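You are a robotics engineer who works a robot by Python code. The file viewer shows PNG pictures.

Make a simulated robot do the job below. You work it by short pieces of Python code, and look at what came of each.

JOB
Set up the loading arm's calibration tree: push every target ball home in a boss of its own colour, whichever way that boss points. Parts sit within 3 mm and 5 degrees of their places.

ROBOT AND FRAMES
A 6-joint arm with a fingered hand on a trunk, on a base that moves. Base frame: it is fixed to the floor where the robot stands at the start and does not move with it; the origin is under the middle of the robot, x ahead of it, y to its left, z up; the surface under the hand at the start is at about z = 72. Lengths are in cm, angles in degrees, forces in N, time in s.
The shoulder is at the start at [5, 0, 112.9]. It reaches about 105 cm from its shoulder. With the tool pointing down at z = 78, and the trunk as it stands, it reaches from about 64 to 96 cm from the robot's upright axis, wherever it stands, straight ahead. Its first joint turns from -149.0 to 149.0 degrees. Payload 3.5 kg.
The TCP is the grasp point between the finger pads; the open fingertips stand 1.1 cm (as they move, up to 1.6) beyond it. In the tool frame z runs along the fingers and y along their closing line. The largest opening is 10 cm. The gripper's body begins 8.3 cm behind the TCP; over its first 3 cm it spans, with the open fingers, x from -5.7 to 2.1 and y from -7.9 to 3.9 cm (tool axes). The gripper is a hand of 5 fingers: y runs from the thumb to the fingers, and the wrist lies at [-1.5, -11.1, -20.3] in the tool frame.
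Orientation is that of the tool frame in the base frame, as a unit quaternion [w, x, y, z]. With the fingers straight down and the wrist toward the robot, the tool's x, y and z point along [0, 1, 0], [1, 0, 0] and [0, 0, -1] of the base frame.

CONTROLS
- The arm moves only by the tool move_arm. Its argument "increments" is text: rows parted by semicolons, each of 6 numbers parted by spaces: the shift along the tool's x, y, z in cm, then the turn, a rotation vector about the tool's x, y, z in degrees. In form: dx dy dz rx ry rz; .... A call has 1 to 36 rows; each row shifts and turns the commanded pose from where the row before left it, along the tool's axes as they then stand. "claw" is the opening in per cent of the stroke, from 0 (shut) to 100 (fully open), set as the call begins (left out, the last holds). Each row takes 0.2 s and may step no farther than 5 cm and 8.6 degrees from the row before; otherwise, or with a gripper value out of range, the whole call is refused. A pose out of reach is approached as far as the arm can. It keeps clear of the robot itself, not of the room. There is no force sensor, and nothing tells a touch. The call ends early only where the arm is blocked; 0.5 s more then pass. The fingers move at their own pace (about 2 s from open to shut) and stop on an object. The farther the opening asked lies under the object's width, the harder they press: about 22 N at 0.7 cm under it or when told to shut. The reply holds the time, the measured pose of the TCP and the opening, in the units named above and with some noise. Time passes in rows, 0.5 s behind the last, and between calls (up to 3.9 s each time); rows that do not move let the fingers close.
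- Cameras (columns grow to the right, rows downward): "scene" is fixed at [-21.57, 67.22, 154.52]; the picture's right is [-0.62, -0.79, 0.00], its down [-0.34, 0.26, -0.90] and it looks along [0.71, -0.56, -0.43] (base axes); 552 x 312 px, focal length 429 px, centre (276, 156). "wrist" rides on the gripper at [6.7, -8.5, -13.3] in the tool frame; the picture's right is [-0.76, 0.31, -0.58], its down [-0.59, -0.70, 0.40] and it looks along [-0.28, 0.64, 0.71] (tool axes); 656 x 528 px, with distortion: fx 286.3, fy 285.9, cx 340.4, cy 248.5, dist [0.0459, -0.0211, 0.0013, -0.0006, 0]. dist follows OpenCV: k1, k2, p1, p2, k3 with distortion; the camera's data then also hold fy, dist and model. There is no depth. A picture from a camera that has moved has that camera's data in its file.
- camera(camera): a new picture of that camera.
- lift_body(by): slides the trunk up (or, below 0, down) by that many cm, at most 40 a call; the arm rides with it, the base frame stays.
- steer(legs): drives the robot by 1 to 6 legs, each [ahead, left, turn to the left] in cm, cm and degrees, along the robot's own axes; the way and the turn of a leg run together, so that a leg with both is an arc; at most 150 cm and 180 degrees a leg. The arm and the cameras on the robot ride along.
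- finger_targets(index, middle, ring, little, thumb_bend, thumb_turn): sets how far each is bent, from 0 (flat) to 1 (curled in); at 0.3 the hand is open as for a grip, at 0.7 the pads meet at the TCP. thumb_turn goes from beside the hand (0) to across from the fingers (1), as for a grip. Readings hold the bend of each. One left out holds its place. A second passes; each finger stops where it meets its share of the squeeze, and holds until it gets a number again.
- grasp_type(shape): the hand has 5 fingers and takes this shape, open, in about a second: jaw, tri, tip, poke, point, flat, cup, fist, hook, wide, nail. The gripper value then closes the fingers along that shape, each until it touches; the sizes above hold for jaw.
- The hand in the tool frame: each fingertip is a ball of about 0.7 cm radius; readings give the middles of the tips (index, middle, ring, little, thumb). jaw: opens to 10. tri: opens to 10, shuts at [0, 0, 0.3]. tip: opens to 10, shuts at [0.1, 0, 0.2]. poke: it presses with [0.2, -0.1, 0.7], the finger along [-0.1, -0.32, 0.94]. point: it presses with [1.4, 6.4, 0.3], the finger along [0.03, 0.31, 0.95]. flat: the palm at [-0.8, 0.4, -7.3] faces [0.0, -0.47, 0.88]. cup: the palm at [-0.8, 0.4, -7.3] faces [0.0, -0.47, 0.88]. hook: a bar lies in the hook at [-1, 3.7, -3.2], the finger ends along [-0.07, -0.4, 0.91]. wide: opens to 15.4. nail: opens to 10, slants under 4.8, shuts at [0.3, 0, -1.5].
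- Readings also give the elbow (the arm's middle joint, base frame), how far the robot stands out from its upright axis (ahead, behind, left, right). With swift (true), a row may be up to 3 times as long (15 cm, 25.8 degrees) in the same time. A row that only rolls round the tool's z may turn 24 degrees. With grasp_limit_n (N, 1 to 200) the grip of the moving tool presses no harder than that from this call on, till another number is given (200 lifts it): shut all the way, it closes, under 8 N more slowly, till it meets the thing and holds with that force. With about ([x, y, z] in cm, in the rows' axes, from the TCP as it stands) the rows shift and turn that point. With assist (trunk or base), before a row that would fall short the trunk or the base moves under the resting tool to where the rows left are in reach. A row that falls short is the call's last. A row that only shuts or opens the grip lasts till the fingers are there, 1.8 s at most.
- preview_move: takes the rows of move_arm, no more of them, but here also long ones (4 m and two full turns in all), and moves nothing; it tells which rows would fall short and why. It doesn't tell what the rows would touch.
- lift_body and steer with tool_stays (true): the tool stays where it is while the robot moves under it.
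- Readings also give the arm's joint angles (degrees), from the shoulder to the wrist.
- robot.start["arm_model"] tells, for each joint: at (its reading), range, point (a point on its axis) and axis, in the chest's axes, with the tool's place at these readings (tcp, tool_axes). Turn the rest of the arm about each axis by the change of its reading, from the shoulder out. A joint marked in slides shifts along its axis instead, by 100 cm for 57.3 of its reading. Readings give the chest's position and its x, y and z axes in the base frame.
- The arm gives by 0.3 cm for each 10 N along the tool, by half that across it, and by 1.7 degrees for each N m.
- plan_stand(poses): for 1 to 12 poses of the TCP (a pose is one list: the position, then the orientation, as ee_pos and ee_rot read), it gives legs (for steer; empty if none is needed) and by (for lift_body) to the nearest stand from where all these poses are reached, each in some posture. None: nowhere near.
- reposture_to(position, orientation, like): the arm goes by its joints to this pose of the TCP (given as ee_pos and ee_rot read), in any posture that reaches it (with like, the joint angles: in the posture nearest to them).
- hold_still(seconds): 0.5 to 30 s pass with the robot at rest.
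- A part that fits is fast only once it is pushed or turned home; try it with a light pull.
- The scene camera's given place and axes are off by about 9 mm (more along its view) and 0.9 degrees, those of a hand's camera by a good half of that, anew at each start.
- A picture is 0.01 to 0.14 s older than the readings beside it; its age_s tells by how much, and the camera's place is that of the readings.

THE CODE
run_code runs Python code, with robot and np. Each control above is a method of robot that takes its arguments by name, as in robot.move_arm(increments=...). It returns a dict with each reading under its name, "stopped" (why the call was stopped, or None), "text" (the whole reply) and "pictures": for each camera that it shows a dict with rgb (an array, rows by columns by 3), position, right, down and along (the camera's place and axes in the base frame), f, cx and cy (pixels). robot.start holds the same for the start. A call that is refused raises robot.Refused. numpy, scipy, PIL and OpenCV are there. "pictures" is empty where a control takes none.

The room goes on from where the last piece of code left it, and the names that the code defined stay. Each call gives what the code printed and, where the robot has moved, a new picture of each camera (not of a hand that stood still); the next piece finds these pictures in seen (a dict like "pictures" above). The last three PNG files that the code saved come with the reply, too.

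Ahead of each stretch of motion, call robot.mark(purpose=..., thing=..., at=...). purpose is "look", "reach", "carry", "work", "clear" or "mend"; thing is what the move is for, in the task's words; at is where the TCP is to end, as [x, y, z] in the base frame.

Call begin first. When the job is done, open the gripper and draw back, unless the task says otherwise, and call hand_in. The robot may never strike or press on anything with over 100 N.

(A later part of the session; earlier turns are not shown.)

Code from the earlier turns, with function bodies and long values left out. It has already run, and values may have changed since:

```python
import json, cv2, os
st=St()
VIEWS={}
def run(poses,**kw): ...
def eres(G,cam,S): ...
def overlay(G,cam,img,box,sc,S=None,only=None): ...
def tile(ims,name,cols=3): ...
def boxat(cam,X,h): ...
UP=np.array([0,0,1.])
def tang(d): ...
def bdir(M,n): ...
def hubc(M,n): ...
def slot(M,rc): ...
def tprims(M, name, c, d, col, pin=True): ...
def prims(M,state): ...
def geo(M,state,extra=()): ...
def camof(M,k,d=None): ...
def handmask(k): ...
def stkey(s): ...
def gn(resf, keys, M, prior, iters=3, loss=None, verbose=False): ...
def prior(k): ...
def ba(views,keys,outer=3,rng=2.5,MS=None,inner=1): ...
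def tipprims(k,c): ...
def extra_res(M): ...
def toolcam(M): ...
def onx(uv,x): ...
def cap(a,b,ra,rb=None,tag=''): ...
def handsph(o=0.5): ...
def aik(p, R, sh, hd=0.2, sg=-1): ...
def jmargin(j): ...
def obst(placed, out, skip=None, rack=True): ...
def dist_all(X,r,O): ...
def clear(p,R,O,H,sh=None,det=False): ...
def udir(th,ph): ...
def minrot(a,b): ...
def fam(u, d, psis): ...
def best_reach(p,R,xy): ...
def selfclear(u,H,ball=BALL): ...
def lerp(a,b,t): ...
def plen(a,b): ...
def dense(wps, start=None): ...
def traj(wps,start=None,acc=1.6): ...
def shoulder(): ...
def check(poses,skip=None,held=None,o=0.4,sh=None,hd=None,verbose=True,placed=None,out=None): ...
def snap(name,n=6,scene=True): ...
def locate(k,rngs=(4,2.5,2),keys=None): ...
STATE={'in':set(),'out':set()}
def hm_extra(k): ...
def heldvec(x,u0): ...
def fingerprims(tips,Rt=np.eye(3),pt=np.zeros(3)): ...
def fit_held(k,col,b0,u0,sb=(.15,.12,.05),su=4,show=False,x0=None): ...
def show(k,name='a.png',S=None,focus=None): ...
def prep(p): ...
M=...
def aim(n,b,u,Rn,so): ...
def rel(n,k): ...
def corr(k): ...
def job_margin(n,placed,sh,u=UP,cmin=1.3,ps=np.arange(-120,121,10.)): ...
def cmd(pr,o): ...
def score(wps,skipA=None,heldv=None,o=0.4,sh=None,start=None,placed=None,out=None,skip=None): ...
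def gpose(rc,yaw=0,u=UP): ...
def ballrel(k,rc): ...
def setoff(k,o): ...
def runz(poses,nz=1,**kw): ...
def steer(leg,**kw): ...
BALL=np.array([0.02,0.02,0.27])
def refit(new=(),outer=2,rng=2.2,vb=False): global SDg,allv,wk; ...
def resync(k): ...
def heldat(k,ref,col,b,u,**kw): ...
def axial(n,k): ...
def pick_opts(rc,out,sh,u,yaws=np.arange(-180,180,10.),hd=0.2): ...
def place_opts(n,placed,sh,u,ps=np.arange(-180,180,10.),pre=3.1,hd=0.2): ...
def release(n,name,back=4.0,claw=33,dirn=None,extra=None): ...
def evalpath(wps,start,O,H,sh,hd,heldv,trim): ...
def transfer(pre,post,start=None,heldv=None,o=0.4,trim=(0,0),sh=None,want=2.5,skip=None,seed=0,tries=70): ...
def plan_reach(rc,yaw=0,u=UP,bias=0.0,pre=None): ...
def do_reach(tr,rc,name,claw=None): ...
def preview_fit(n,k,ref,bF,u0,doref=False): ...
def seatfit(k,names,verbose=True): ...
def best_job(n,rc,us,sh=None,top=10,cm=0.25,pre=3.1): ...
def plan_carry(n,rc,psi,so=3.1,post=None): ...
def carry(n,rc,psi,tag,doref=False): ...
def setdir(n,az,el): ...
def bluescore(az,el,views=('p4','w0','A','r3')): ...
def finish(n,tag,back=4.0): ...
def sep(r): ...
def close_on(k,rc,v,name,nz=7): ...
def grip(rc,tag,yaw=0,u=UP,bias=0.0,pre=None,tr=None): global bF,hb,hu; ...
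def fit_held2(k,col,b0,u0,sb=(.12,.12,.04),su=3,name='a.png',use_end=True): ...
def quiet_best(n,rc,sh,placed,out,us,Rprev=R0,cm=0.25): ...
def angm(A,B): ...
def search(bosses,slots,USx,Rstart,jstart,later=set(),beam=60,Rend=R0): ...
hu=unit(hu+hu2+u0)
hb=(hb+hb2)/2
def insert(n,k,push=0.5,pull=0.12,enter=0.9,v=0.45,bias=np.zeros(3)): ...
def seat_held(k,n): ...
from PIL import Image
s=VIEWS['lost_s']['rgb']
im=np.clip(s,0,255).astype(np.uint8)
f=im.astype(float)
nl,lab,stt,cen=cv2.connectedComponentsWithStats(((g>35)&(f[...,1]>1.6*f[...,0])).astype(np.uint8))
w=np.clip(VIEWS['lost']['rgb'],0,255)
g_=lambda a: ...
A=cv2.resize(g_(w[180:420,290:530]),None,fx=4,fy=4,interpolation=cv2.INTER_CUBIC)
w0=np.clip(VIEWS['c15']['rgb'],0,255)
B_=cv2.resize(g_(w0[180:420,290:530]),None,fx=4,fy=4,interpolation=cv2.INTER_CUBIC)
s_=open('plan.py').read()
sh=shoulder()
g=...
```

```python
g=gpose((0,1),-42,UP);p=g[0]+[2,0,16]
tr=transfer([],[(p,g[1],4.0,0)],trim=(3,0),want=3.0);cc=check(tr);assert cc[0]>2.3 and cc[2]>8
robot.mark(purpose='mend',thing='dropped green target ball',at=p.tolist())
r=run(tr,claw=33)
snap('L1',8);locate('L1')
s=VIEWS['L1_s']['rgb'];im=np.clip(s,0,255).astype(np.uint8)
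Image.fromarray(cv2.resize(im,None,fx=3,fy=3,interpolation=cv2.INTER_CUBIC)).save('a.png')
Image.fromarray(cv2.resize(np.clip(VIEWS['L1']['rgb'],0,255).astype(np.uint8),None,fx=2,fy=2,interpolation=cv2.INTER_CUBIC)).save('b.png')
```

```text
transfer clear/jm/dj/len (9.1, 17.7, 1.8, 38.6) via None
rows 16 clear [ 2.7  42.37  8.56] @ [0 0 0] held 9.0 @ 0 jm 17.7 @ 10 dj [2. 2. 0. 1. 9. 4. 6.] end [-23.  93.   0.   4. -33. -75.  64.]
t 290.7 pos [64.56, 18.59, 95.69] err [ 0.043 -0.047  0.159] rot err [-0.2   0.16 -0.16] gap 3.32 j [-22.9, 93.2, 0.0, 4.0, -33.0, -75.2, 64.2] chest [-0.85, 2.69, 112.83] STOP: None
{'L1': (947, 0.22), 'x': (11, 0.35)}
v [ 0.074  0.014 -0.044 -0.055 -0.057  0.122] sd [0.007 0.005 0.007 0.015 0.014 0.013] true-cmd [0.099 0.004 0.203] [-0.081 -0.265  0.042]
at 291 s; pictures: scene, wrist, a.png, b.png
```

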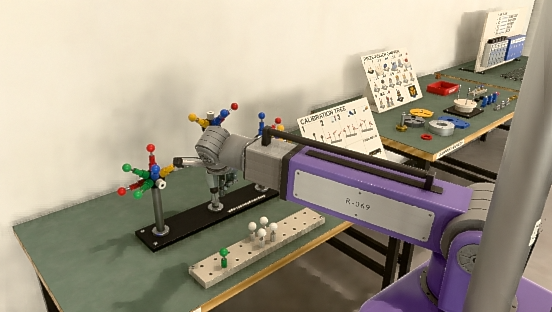

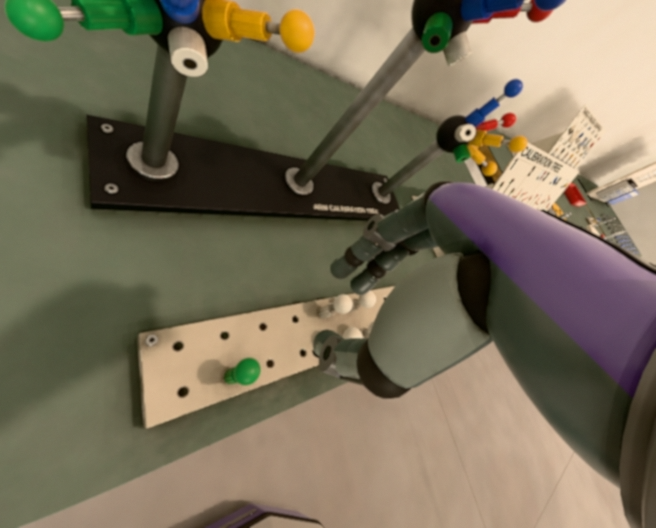

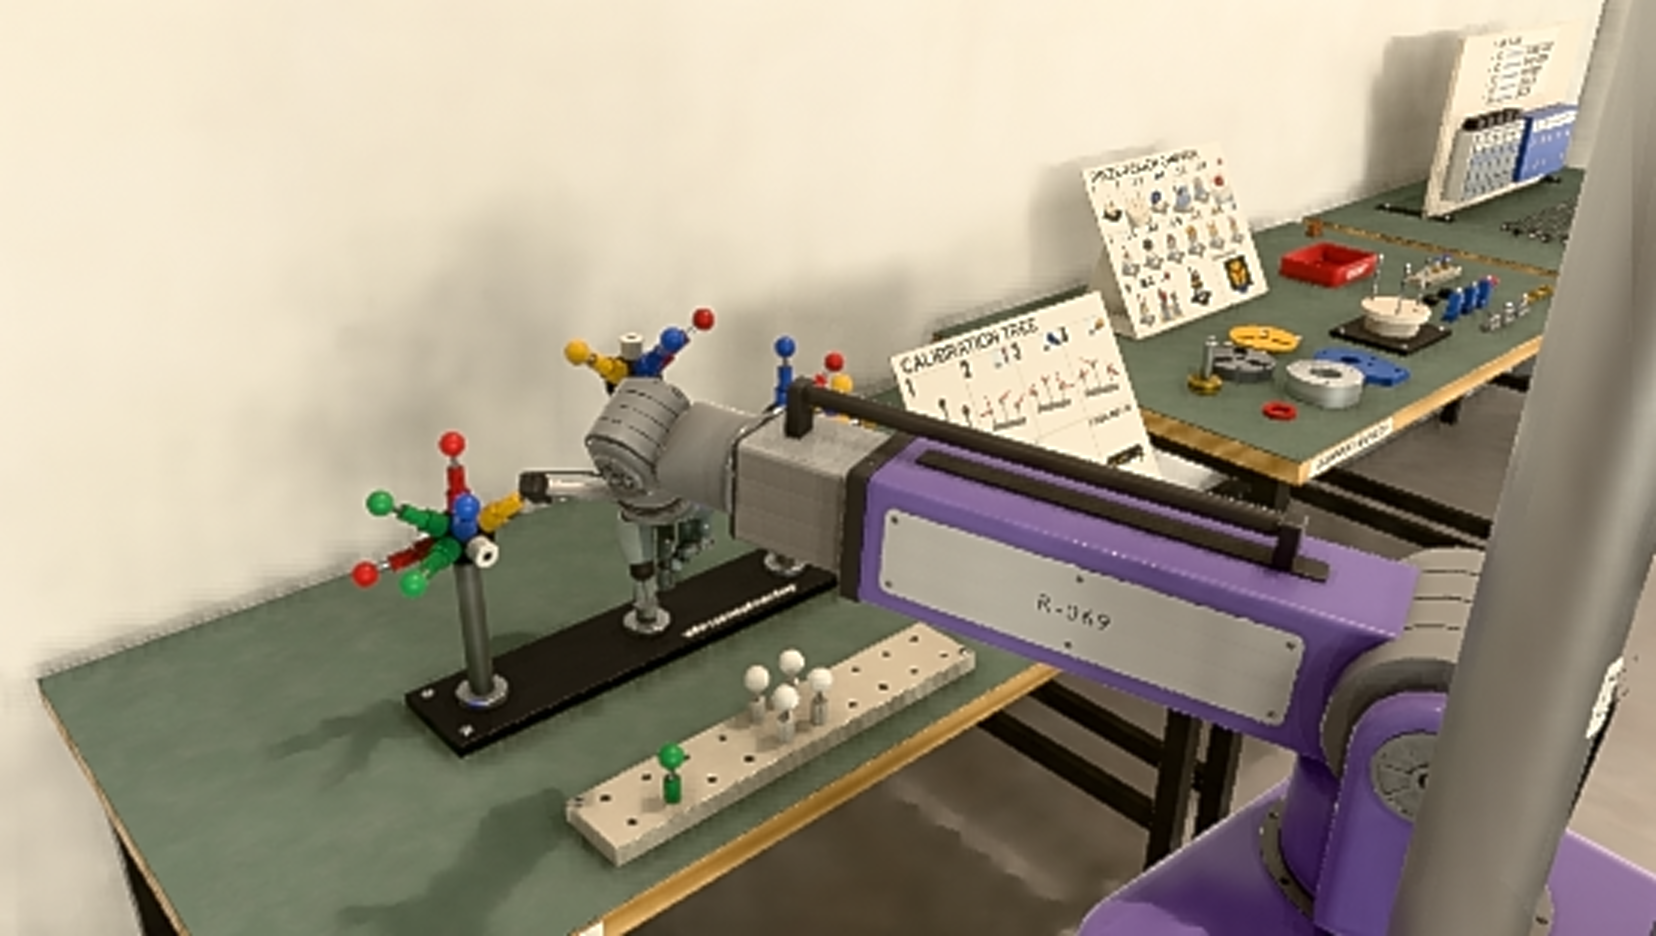

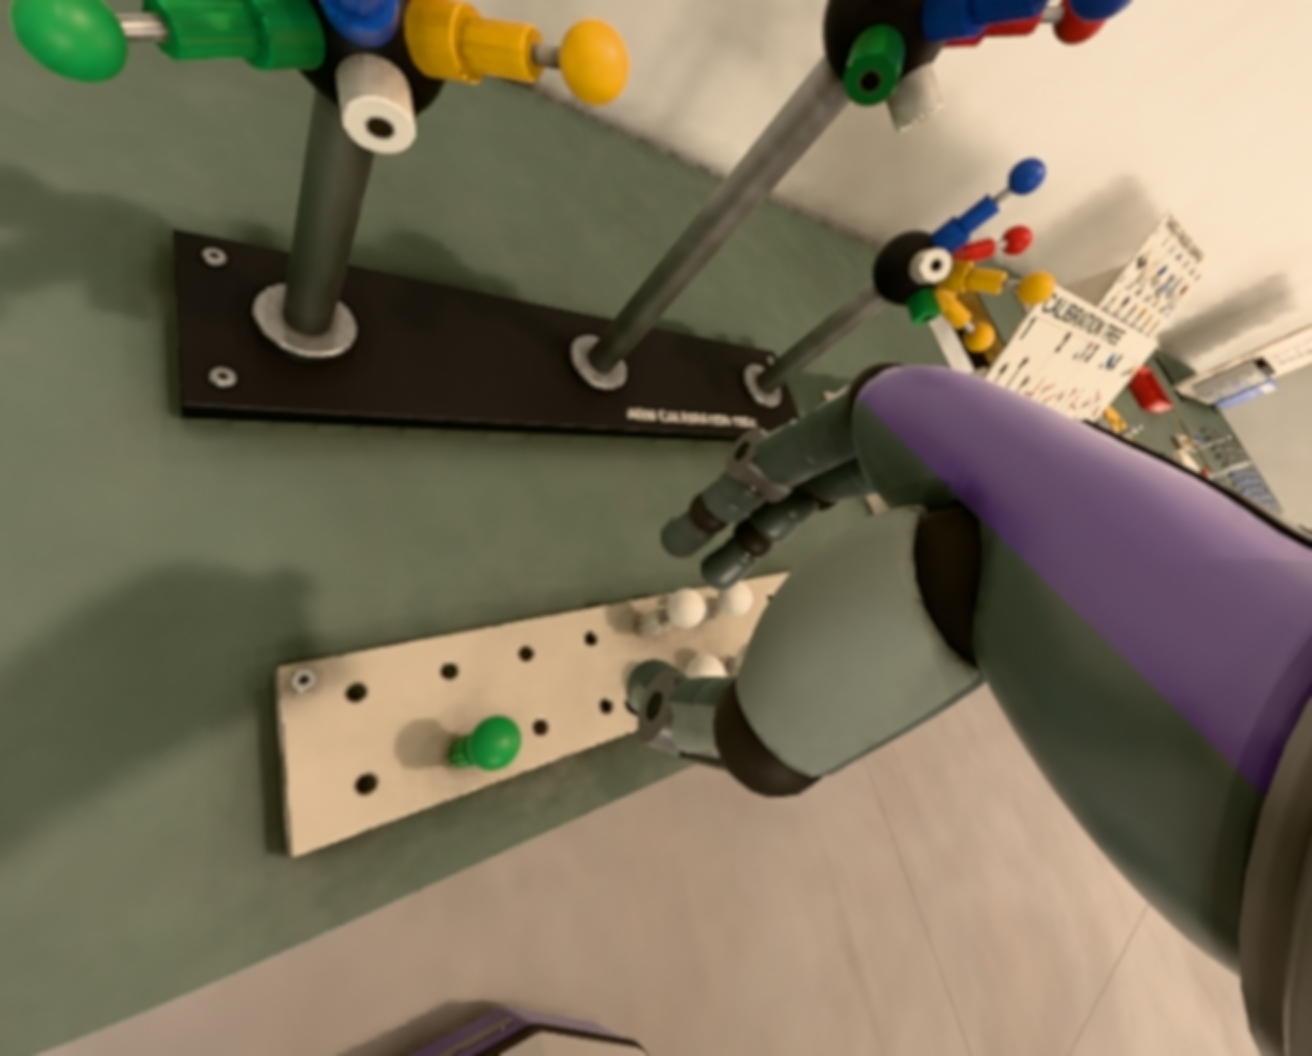

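```python
s_=open('edge.py').read()+open('model.py').read()
import re
print(re.findall(r'def (\w+\(.*?\)):',s_))
print(camof(M,'L1').keys())
def proj_(c,X):
    q=(X-c['p'])@c['R'] if 'R' in c else None
    return q
for k in ('L1','L1_s','lost','lost_s'):
    f=VIEWS[k]['rgb'].astype(float);g=f[...,1]/(f[...,0]+6)
    nl,lab,stt,cen=cv2.connectedComponentsWithStats((g>1.3).astype(np.uint8))
    print(k,[(c.round(0).tolist(),int(a[4])) for c,a in zip(cen[1:],stt[1:])])
```

```text
['nrm(v)', 'dirv(az,el)', 'azel(d)', 'pack(P)', 'spts(G,C,idx,a,b)', 'cast(G,C,d,shr=0.0)', 'colok(c,rgb)', 'samples(G,cam,only=None,step=2.0,mask=None,shape=None)', 'measure(G,cam,img,only=None,rng=2.5,mask=None,sep=2.6,gmin=9,step=2.0)', 'eres(G,cam,S)', 'overlay(G,cam,img,box,sc,S=None,only=None)', 'tile(ims,name,cols=3)', 'boxat(cam,X,h)', 'tang(d)', 'bdir(M,n)', 'hubc(M,n)', 'slot(M,rc)', 'tprims(M,name,c,d,col,pin=True)', 'prims(M,state)', 'geo(M,state,extra=())', 'camof(M,k,d=None)']
dict_keys(['f', 'fy', 'cx', 'cy', 'dist', 'tp', 'tR', 'position', 'right', 'down', 'along'])
L1 [([35.0, 19.0], 1972), ([131.0, 14.0], 3187), ([483.0, 7.0], 719), ([547.0, 3.0], 119), ([437.0, 31.0], 918), ([512.0, 89.0], 132), ([481.0, 113.0], 265), ([460.0, 153.0], 224), ([244.0, 372.0], 646)]
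L1_s [([508.0, 46.0], 2), ([507.0, 50.0], 3), ([506.0, 56.0], 6), ([488.0, 100.0], 75), ([224.0, 113.0], 26), ([261.0, 115.0], 16), ([216.0, 121.0], 34), ([450.0, 119.0], 8), ([456.0, 121.0], 1), ([261.0, 127.0], 22), ([465.0, 123.0], 1), ([461.0, 126.0], 25), ([126.0, 167.0], 56), ([145.0, 181.0], 402), ([223.0, 252.0], 60), ([224.0, 263.0], 35)]
lost [([343.0, 265.0], 136), ([282.0, 302.0], 1306), ([310.0, 414.0], 63), ([296.0, 457.0], 213), ([309.0, 519.0], 324)]
lost_s [([508.0, 46.0], 3), ([506.0, 54.0], 11), ([491.0, 99.0], 43), ([484.0, 102.0], 33), ([223.0, 113.0], 26), ([261.0, 116.0], 17), ([215.0, 122.0], 45), ([450.0, 119.0], 8), ([457.0, 119.0], 1), ([456.0, 121.0], 1), ([261.0, 129.0], 45), ([466.0, 123.0], 2), ([461.0, 126.0], 25), ([212.0, 133.0], 79), ([268.0, 146.0], 57), ([126.0, 167.0], 56), ([145.0, 181.0], 398), ([223.0, 252.0], 56), ([224.0, 263.0], 35)]
at 291 s; pictures: none, as the robot has not moved
```

```python
def pj(c,X):
    q=X-c['position'];z=q@c['along'];x=(q@c['right'])/z;y=(q@c['down'])/z
    if c.get('dist') is not None:
        k1,k2,p1,p2=np.array(c['dist'])[:4];r2=x*x+y*y;f=1+k1*r2+k2*r2*r2;ok=r2<2.6
        x,y=x*f+2*p1*x*y+p2*(r2+2*x*x),y*f+p1*(r2+2*y*y)+2*p2*x*y
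    else: ok=np.ones_like(z,bool)
    u=c['cx']+c['f']*x;v=c['cy']+c.get('fy',c['f'])*y;bad=(z<1)|~ok;u[bad]=-99;v[bad]=-99
    return u,v
def ortho(k,z,xr=(-60,160),yr=(-120,140),s=3,gam=0.7):
    c=camof(M,k);xs=np.arange(xr[1],xr[0],-1/s);ys=np.arange(yr[1],yr[0],-1/s);X=np.stack(np.broadcast_arrays(xs[:,None],ys[None],z),-1)
    u,v=pj(c,X);im=cv2.remap(VIEWS[k]['rgb'].astype(np.float32),u.astype(np.float32),v.astype(np.float32),cv2.INTER_LINEAR)
    im=(255*(np.clip(im,0,255)/255)**gam).astype(np.uint8).copy()
    for x in range(-200,300,20):
        for y in range(-200,200,20):
            if xr[0]<x<xr[1] and yr[0]<y<yr[1]:
                P=(int((yr[1]-y)*s),int((xr[1]-x)*s));cv2.circle(im,P,1,(255,0,255),-1)
                if x%40==0 and y%40==0: cv2.putText(im,'%d,%d'%(x,y),P,0,0.35,(255,0,255),1)
    return im
Image.fromarray(np.vstack([np.hstack([ortho('L1',1.),ortho('L1_s',1.)]),np.hstack([ortho('L1',73.),ortho('lost_s',73.)])])).save('a.png')
```

```text
at 291 s; pictures: a.png
```

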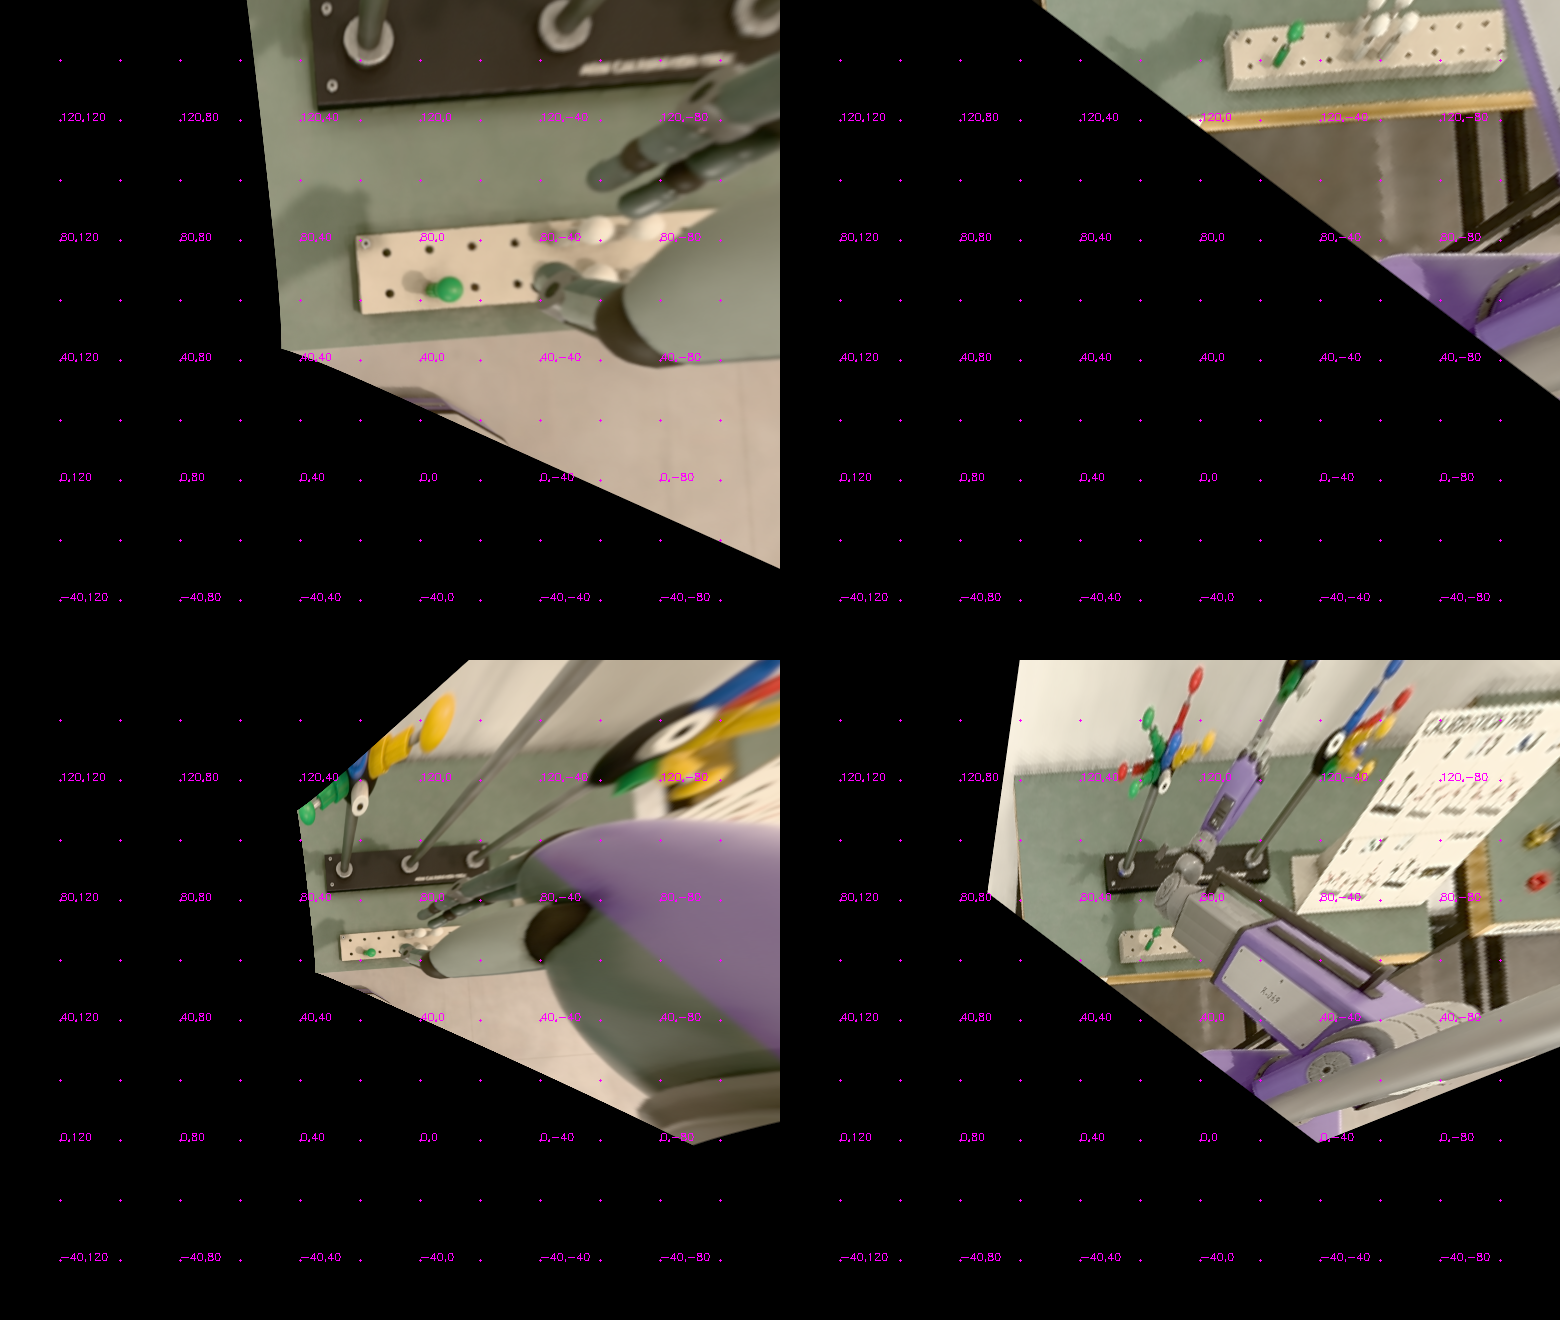

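```python
def lagged(poses,start,tau=0.2,dt=0.02):
    P=[start]+list(poses)+[poses[-1]]*4;out=[];cur=start
    for i in range(len(P)-1):
        for t in np.arange(dt,0.2+1e-9,dt):
            cur=lerp(cur,lerp(P[i],P[i+1],t/0.2),1-np.exp(-dt/tau));out.append(cur)
    return out
sv=(st.p.copy(),st.R.copy())
st.p,st.R=VIEWS['c15']['cp'].copy(),VIEWS['c15']['cR'].copy()
trOld,cc=plan_carry('Mg',(0,0),10);start0=(st.p.copy(),st.R.copy())
st.p,st.R=sv
O=obst(STATE['in'],STATE['out'],None);b,u=hb,hu
Hh=np.array([(*b,1.22),(*(b+u*3),.85),(*(b+u*4.4),.85),(*(b+u*5.5),.38),(*(b+u*6.3),.38)])
for tau in (0.01,0.15,0.28):
    Q=lagged(trOld,start0,tau);p=np.array([q[0] for q in Q]);R=np.array([q[1] for q in Q]);X=p[:,None]+np.einsum('nij,kj->nki',R,Hh[:,:3]);D=dist_all(X,Hh[:,3],O)[0].min(1)
    print(tau,D[::5].round(1))
print(np.c_[np.array([q[0] for q in trOld]),np.array([q[0]+q[1]@(b+u*6.5) for q in trOld]),aik(np.array([q[0] for q in trOld]),np.array([q[1] for q in trOld]),shoulder())].round(1))
```

```text
transfer clear/jm/dj/len (4.4, 2.1, 2.8, 58.5) via None
rows 20 clear [ 1.88 42.12  4.54] @ [18 19  0] held 0.96 @ 19 jm 2.1 @ 9 dj [ 2.  3.  0.  2. 16.  7. 16.] end [ -16.   68.    0.   10. -144.  -80.  133.]
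0.01 [ 2.   2.1  2.1  2.3  2.5  2.4  2.4  2.6  3.   3.5  4.3  4.8  5.5  6.1  6.8  7.6  8.5  9.4 10.4 11.3 12.2 12.5 11.7 10.9 10.2  9.5  8.8  8.3  7.9  7.7  7.5
  7.5  7.5  7.4  6.5  5.5  4.4  3.2  2.   1.4  0.9  0.9  0.9  0.9  0.9  0.9  0.9  0.9]
0.15 [ 2.   2.   2.1  2.1  2.3  2.5  2.4  2.4  2.5  2.8  3.2  3.8  4.4  5.   5.7  6.5  7.3  8.2  9.1 10.1 11.  11.9 12.8 12.  11.2 10.4  9.7  9.1  8.5  8.1  7.7
  7.6  7.5  7.5  7.6  6.8  5.8  4.7  3.5  2.6  1.8  1.4  1.2  1.1  1.   1.   0.9  0.9]
0.28 [ 2.   2.   2.   2.1  2.1  2.3  2.5  2.4  2.4  2.5  2.7  3.   3.4  4.   4.6  5.3  6.1  6.9  7.8  8.8  9.7 10.7 11.6 12.5 12.2 11.4 10.7  9.9  9.2  8.7  8.2
  7.8  7.6  7.5  7.5  7.6  7.   5.9  4.8  3.8  3.   2.4  1.9  1.6  1.4  1.3  1.2  1.1]
[[  62.2   23.3   80.4   62.2   23.1   73.6  -22.    78.8    0.     3.9  -14.   -52.    11.1]
 [  62.2   23.3   81.6   62.2   23.1   74.8  -22.    80.     0.     3.8  -13.8  -53.2   10.7]
 [  62.3   23.3   83.6   62.3   23.1   76.8  -22.    82.     0.     3.7  -13.4  -55.2   10.1]
 [  62.5   23.3   86.8   62.5   23.1   80.   -21.9   85.5    0.     3.6  -12.9  -58.5    9. ]
 [  63.1   22.8   90.    63.6   22.6   83.2  -22.1   88.2    0.     3.1  -15.4  -58.3   10.6]
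 [  64.1   22.1   91.3   65.4   21.7   84.7  -22.6   88.1    0.     2.2  -21.8  -53.    15.9]
 [  65.    21.2   92.    67.2   20.7   85.6  -23.2   86.9    0.     1.5  -30.3  -47.1   23.6]
 [  66.    20.4   92.7   69.    19.7   86.6  -23.7   85.1    0.     0.9  -41.2  -42.    33.7]
 [  67.    19.6   93.4   70.7   18.7   87.8  -24.1   83.1    0.     0.5  -54.7  -38.2   46.6]
 [  68.    18.8   94.1   72.4   17.7   89.   -24.4   80.7    0.     0.4  -70.3  -36.6   61.7]
 [  69.    17.9   94.8   74.    16.6   90.3  -24.5   78.3    0.     0.6  -86.3  -37.4   77.3]
 [  69.9   17.1   95.4   75.4   15.5   91.7  -24.4   75.8    0.     1.  -100.6  -40.7   91.4]
 [  70.9   16.3   96.1   76.8   14.4   93.2  -24.    73.4    0.     1.7 -112.3  -45.7  102.8]
 [  71.9   15.5   96.8   78.    13.4   94.7  -23.4   71.3    0.     2.7 -121.4  -51.9  111.7]
 [  72.9   14.6   97.5   79.2   12.3   96.2  -22.6   69.4    0.     3.9 -128.5  -58.7  118.5]
 [  73.9   13.8   98.1   80.2   11.3   97.7  -21.6   68.     0.     5.3 -134.   -65.8  123.8]
 [  74.8   13.    98.8   81.    10.2   99.3  -20.5   66.9    0.     6.8 -138.4  -72.9  127.9]
 [  76.1   12.    99.5   82.2    9.1  100.8  -19.    66.4    0.     8.5 -141.9  -78.9  131.1]
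 [  78.2   10.8  100.3   84.1    7.8  102.   -17.2   67.1    0.     9.9 -144.   -80.9  133. ]
 [  79.2   10.3  100.6   85.1    7.3  102.3  -16.4   67.6    0.    10.4 -144.3  -80.2  133.2]]
at 291 s; pictures: none, as the robot has not moved
```

```python
print(BALL);BALL[:]=[0.03,0.0,0.16]
res=best_job('Mg',(0,1),[(0,0)],top=4);res=best_job('Rg',(0,1),[(0,0)],top=4)
rc=(0,1);g=cmd(gpose(rc,-45,UP),'rack');g=(g[0]-[0,0,0.1],g[1])
trR=traj([(g[0]+UP*3.3,g[1],3.2,1.5),(g[0],g[1],1.6,0)]);check(trR,skip=rc)
grip(rc,'16',-45,tr=trR)
for nn,ps in (('Mg',40),('Mg',45),('Rg',75),('Rg',85)):
    print(nn,ps);_=plan_carry(nn,rc,ps)
```

```text
[0.02 0.02 0.27]
cost th ph yaw c1 m1 psi c2 m2 ang
[[  3.6   0.    0.  -40.    3.8  16.8  40.    3.7  14.3 104.7]
 [  3.7   0.    0.  -50.    3.8  21.7  40.    3.7  14.3 104.8]
 [  3.7   0.    0.  -30.    3.8  12.6  40.    3.7  14.3 105.3]
 [  3.8   0.    0.  -60.    3.8  27.1  40.    3.7  14.3 105.5]]
cost th ph yaw c1 m1 psi c2 m2 ang
[[  4.1   0.    0.  -40.    3.8  16.8  70.    3.7  13.3  99.3]
 [  4.2   0.    0.  -30.    3.8  12.6  70.    3.7  13.3 102.2]
 [  4.2   0.    0.  -50.    3.8  21.7  70.    3.7  13.3  97. ]
 [  4.2   0.    0.  -40.    3.8  16.8  80.    3.7  20.3 102.2]]
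rows 8 clear [ 8.98 49.41  3.63] @ [7 7 7] held 9.0 @ 0 jm 19.4 @ 3 dj [0. 3. 0. 0. 1. 2. 3.] end [-24.  76.   0.   4. -37. -64.  78.]
t 292.7 pos [62.57, 18.65, 79.22] err [0.096 0.044 0.02 ] rot err [-0.3  -0.16 -0.03] gap 3.32 j [-24.1, 76.1, 0.0, 4.2, -37.4, -64.1, 78.2] chest [-0.85, 2.7, 112.83] STOP: None
{'g16': (400, 0.21), 'x': (11, 0.35)}
v [-0.041 -0.011 -0.072  0.084 -0.192  0.176] sd [0.008 0.008 0.016 0.026 0.022 0.016] true-cmd [0.061 0.021 0.092] [-0.411  0.064 -0.145]
ball in tool [ 0.017 -0.001  0.03 ] tips [[0.93, 2.38, 0.2], [-0.9, 2.28, 0.4], [-0.02, -2.39, 0.32]]
corr [-0.009 -0.008  0.13 ]
t 294.6 pos [62.47, 18.65, 79.34] err [0.004 0.053 0.01 ] rot err [-0.3  -0.16 -0.03] gap 1.76 j [-24.1, 76.2, 0.0, 4.2, -37.3, -64.2, 78.2] chest [-0.85, 2.7, 112.83] STOP: None
{'c16': (382, 0.19), 'x': (11, 0.35)}
v [ 0.083  0.049  0.008  0.011 -0.174  0.252] sd [0.009 0.009 0.017 0.028 0.025 0.019] true-cmd [0.096 0.084 0.002] [-0.445 -0.003 -0.222]
ball in tool [-0.041  0.015  0.071] tips [[0.85, 1.4, 0.41], [-0.95, 1.49, 0.34], [-0.06, -1.66, 0.21]]
held ball [-0.039  0.095  0.064] u [-0.003 -0.014  1.   ] tilt 0.9 sd [0.017 0.025 0.028 0.376 0.347] n [41 27 20] res [-0.05, 0.05, 0.1] mad 0.23
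Mg 40
transfer clear/jm/dj/len (5.8, 11.9, 2.1, 56.8) via None
rows 20 clear [ 6.7  41.76  4.4 ] @ [19 19 18] held 0.96 @ 19 jm 11.9 @ 8 dj [ 2.  3.  0.  2. 10.  5.  8.] end [ -14.   66.    0.   12. -150.  -89.  154.]
Mg 45
transfer clear/jm/dj/len (5.8, 11.7, 2.1, 56.8) via None
rows 20 clear [ 6.7  41.65  4.55] @ [19 19 18] held 0.96 @ 19 jm 11.7 @ 8 dj [ 2.  3.  0.  2. 10.  5.  8.] end [ -15.   66.    0.   12. -146.  -90.  157.]
Rg 75
transfer clear/jm/dj/len (5.7, -14.9, 282.2, 79.5) via [  8.4  10.5   4.   25.7 -23.   22.2   0.4]
rows 22 clear [ 5.52 13.55  4.77] @ [21 21  0] held 0.97 @ 21 jm -12.7 @ 13 dj [  3.   3.   0.   1. 158.   9. 199.] end [  11.   65.    0.    8. -146.  -42. -127.]
Rg 85
transfer clear/jm/dj/len (5.7, -9.8, 180.8, 83.6) via [ 0.9  8.   6.3 13.3 17.3 35.1  0.2]
rows 24 clear [ 6.62 13.51  4.76] @ [23 23  0] held 0.97 @ 23 jm -9.4 @ 16 dj [  4.   4.   0.   2. 177.   8. 179.] end [  11.   66.    0.    7. -138.  -36. -125.]
at 295 s; pictures: scene, wrist, a.png
```

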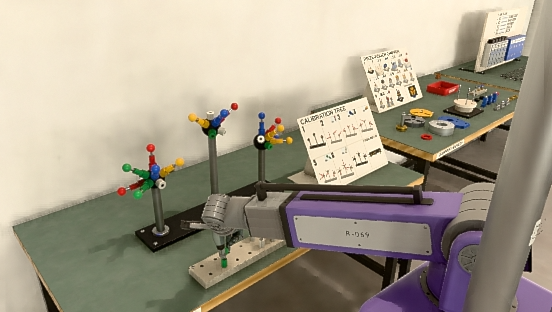

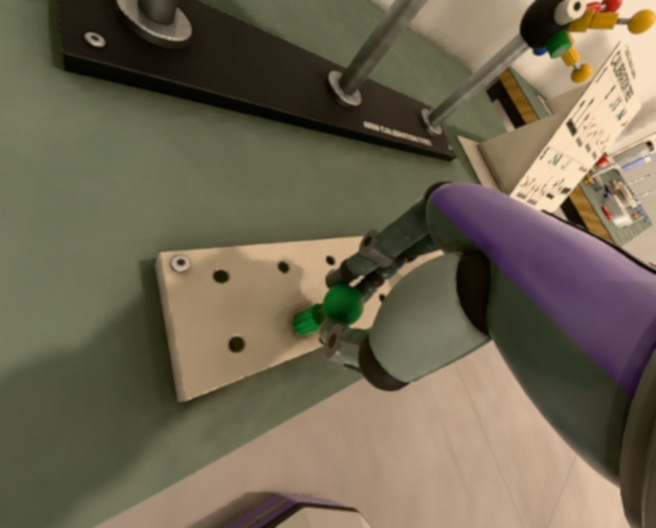

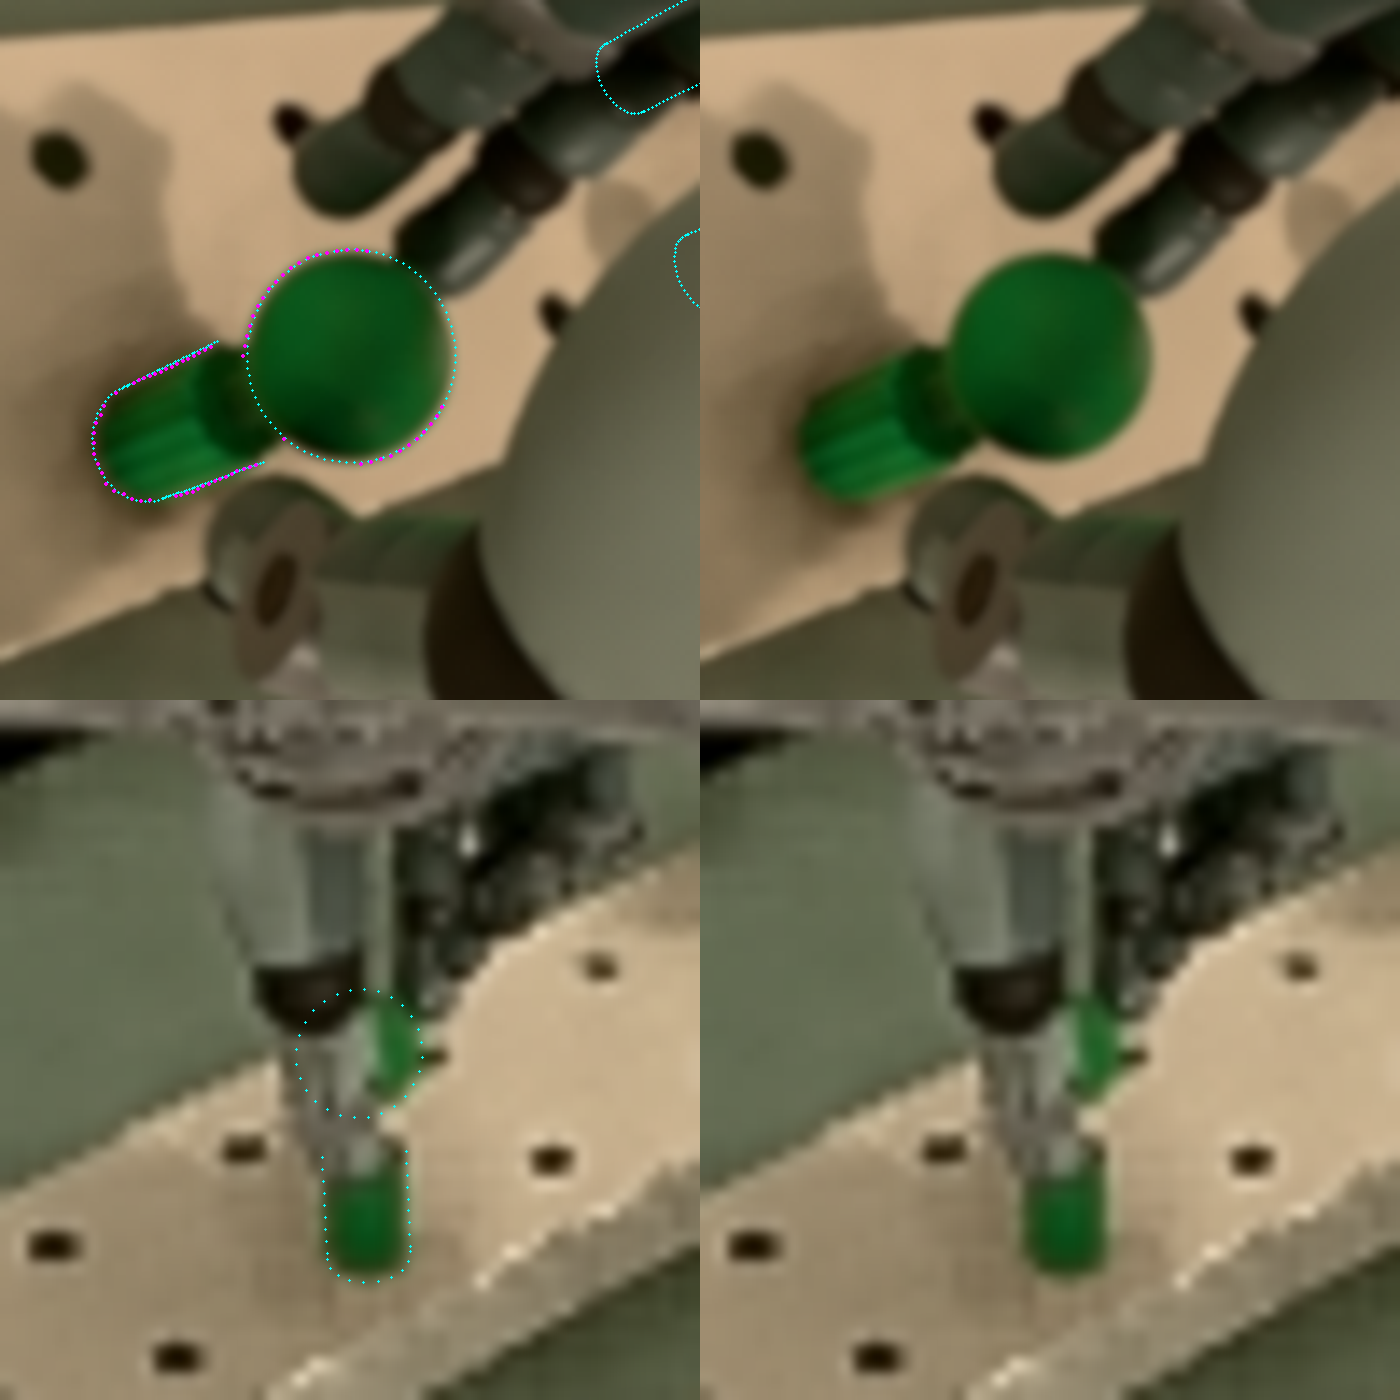

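```python
n='Mg'
carry(n,rc,40,'16')
b1,u1,_=VIEWS['p16']['held']
b2,u2=fit_held2('p16','g',b1,u1,su=1.5,name='b.png');rel(n,'p16')
```

```text
transfer clear/jm/dj/len (5.8, 11.9, 2.1, 56.8) via None
rows 20 clear [ 6.7  41.76  4.4 ] @ [19 19 18] held 0.96 @ 19 jm 11.9 @ 8 dj [ 2.  3.  0.  2. 10.  5.  8.] end [ -14.   66.    0.   12. -150.  -89.  154.]
t 299.1 pos [79.5, 10.13, 100.68] err [ 0.034 -0.026  0.136] rot err [-0.2   0.01 -0.12] gap 1.64 j [-14.3, 65.8, 0.0, 12.2, -149.7, -89.0, 153.9] chest [-0.82, 2.68, 112.83] STOP: None
[[1.0, 1.38, 0.26], [-0.95, 1.49, 0.34], [-2.36, -2.04, -5.52], [-3.2, -1.68, -6.32], [-0.04, -1.59, 0.12]]
{'p16': (490, 0.39), 'x': (11, 0.35)}
v [ 0.048 -0.092  0.158 -0.148 -0.176  0.046] sd [0.003 0.005 0.011 0.025 0.021 0.019] true-cmd [ 0.22  -0.041  0.104] [-0.137 -0.265 -0.251]
held ball [-0.075  0.278  0.064] u [ 0.034 -0.025  0.999] tilt 2.2 sd [0.059 0.079 0.039 0.544 1.176] n [ 7  3 13] res [0.3, 0.63, 0.03] mad 0.45
{'p16': (488, 0.39), 'x': (11, 0.35)}
v [ 0.049 -0.091  0.161 -0.15  -0.181  0.049] sd [0.003 0.005 0.011 0.025 0.021 0.019] true-cmd [ 0.222 -0.042  0.105] [-0.134 -0.268 -0.255]
tip axial/lateral(tool) (np.float64(1.6), array([0.18, 0.18, 0.  ]))  ball (np.float64(8.1), array([-0.01,  0.19,  0.  ])) angle 1.6
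held2 ball [-0.056  0.312  0.059] u [ 0.035 -0.03   0.999] tilt 0.3 sd [0.047 0.06  0.037 0.597 0.892] off [-0.113 -0.009] e [-0.004] n 24 [ 0 10  6]
tip axial/lateral(tool) (np.float64(1.61), array([0.2 , 0.18, 0.  ]))  ball (np.float64(8.1), array([0.01, 0.22, 0.01])) angle 1.7
at 299 s; pictures: scene, wrist, a.png, b.png
```

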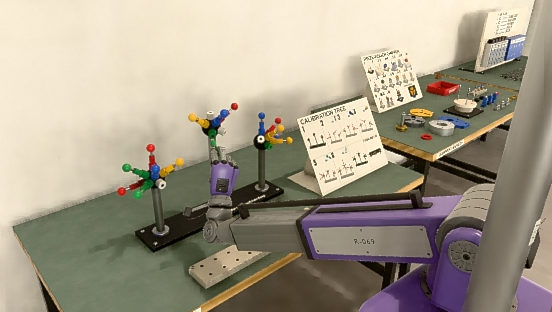

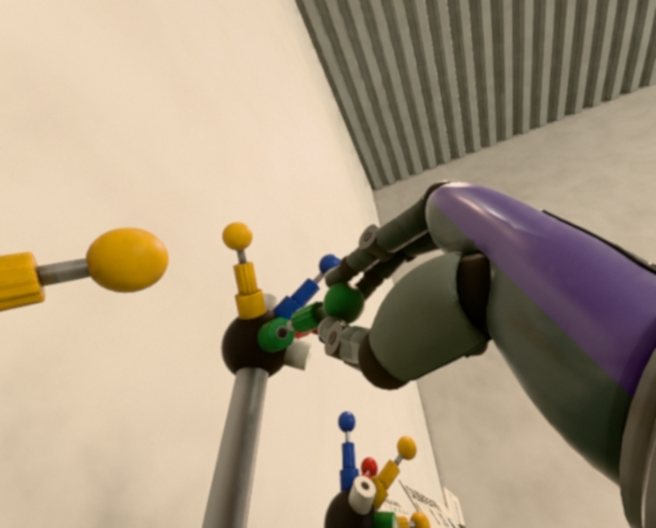

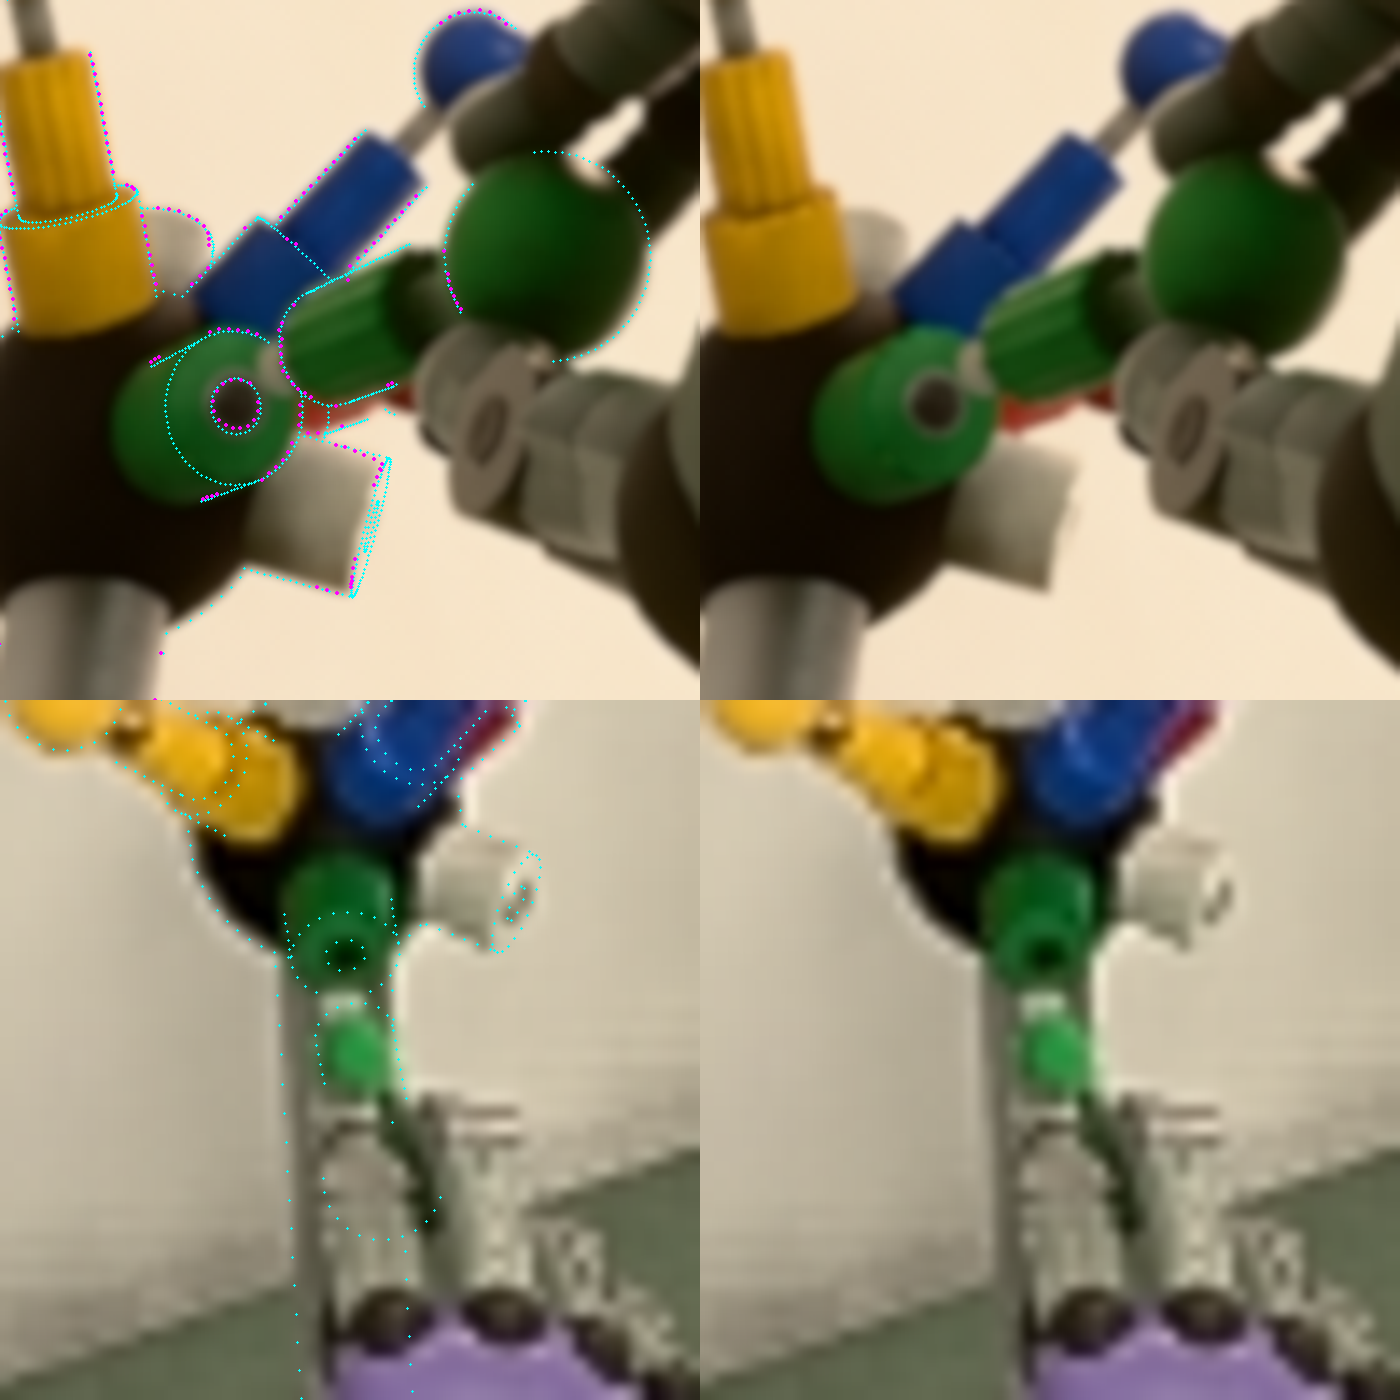

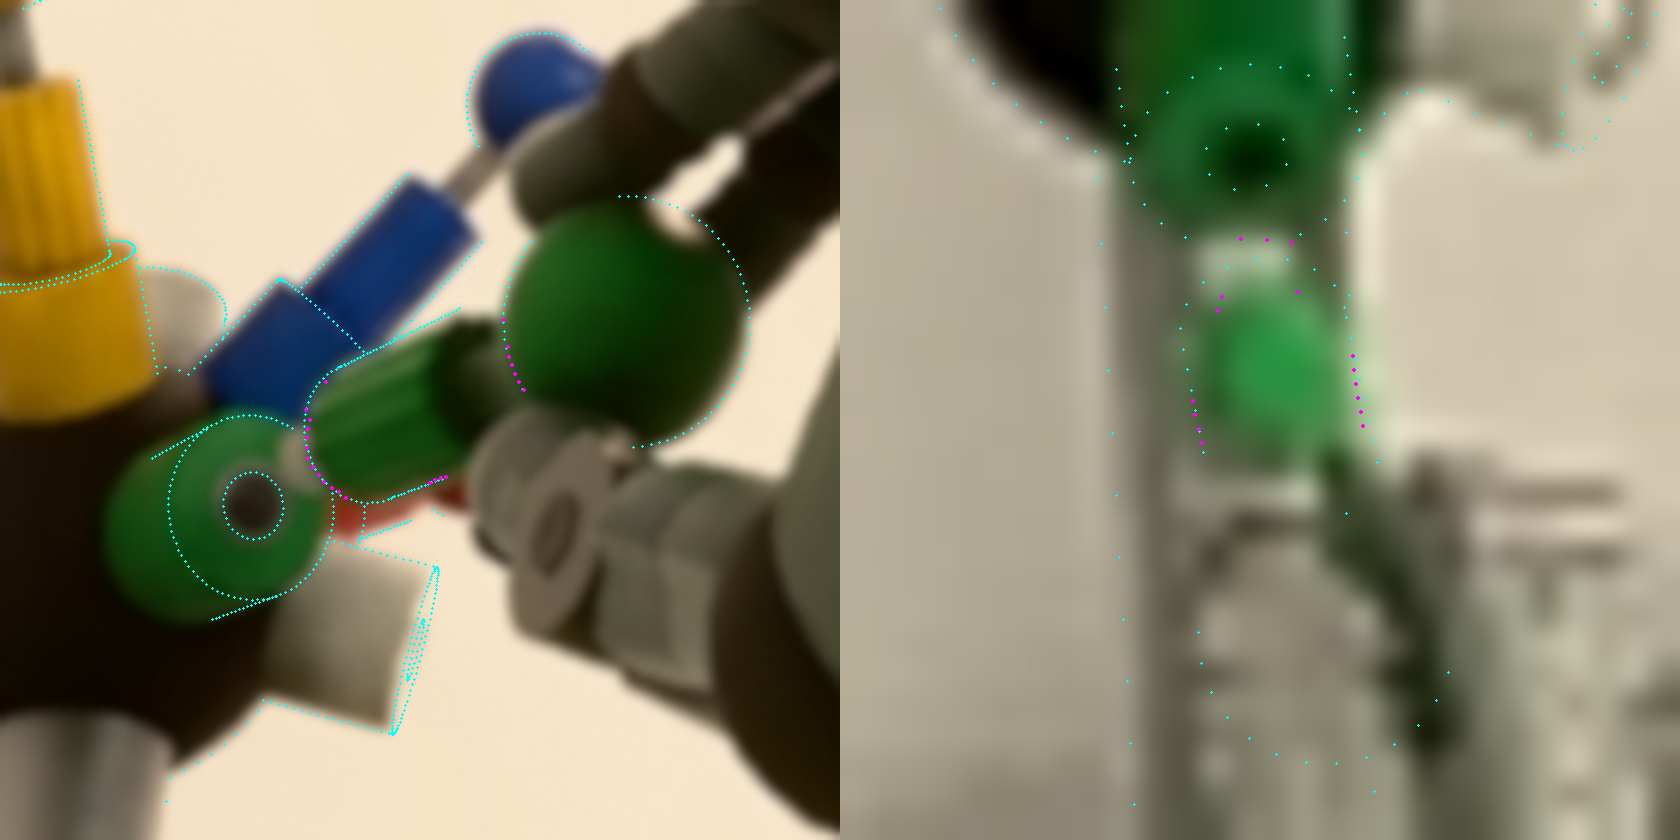

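```python
s_=open('edge.py').read();i=s_.find('def colok');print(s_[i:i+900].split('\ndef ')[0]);i=s_.find('def measure');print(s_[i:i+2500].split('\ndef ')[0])
im=prep(VIEWS['p16']);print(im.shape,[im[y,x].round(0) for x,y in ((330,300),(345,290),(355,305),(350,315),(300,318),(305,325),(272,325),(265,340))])
```

```text
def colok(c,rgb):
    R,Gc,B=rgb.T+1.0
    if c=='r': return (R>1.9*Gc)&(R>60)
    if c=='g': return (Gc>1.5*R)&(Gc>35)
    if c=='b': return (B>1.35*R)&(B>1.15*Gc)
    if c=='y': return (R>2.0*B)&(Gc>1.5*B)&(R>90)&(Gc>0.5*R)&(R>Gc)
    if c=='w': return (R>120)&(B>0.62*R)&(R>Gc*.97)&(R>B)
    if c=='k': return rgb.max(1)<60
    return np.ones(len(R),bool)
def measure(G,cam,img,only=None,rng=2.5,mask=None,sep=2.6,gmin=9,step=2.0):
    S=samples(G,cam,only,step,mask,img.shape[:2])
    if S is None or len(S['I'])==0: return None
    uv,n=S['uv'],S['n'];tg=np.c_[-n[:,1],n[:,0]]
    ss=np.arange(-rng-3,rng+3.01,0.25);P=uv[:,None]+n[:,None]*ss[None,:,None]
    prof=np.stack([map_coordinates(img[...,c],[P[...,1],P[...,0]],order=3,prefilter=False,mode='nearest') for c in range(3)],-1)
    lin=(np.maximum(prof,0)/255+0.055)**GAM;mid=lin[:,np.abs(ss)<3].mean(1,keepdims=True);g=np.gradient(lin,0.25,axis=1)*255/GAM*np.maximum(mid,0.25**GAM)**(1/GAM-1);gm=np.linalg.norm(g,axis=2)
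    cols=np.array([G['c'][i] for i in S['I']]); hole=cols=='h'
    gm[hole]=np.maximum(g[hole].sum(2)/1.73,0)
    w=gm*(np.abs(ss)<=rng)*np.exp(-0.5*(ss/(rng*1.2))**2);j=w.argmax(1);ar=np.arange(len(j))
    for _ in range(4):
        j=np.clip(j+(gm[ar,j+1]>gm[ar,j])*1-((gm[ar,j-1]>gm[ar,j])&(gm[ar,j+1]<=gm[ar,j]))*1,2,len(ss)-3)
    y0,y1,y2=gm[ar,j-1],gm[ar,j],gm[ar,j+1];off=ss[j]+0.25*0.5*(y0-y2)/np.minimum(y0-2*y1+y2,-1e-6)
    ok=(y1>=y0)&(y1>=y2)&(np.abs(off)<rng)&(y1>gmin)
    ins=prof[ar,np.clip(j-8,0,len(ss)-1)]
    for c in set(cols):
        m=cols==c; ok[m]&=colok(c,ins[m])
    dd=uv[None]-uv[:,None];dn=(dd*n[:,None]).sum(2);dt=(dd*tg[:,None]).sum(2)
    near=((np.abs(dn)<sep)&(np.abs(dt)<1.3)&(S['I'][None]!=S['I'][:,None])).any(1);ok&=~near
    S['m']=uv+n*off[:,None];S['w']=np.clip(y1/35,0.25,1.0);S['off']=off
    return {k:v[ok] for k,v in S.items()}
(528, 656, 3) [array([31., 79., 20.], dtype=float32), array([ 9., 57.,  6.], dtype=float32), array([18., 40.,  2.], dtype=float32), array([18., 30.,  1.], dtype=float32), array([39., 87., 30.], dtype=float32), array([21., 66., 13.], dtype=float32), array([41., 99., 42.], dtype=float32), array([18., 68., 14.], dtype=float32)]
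at 299 s; pictures: none, as the robot has not moved
```

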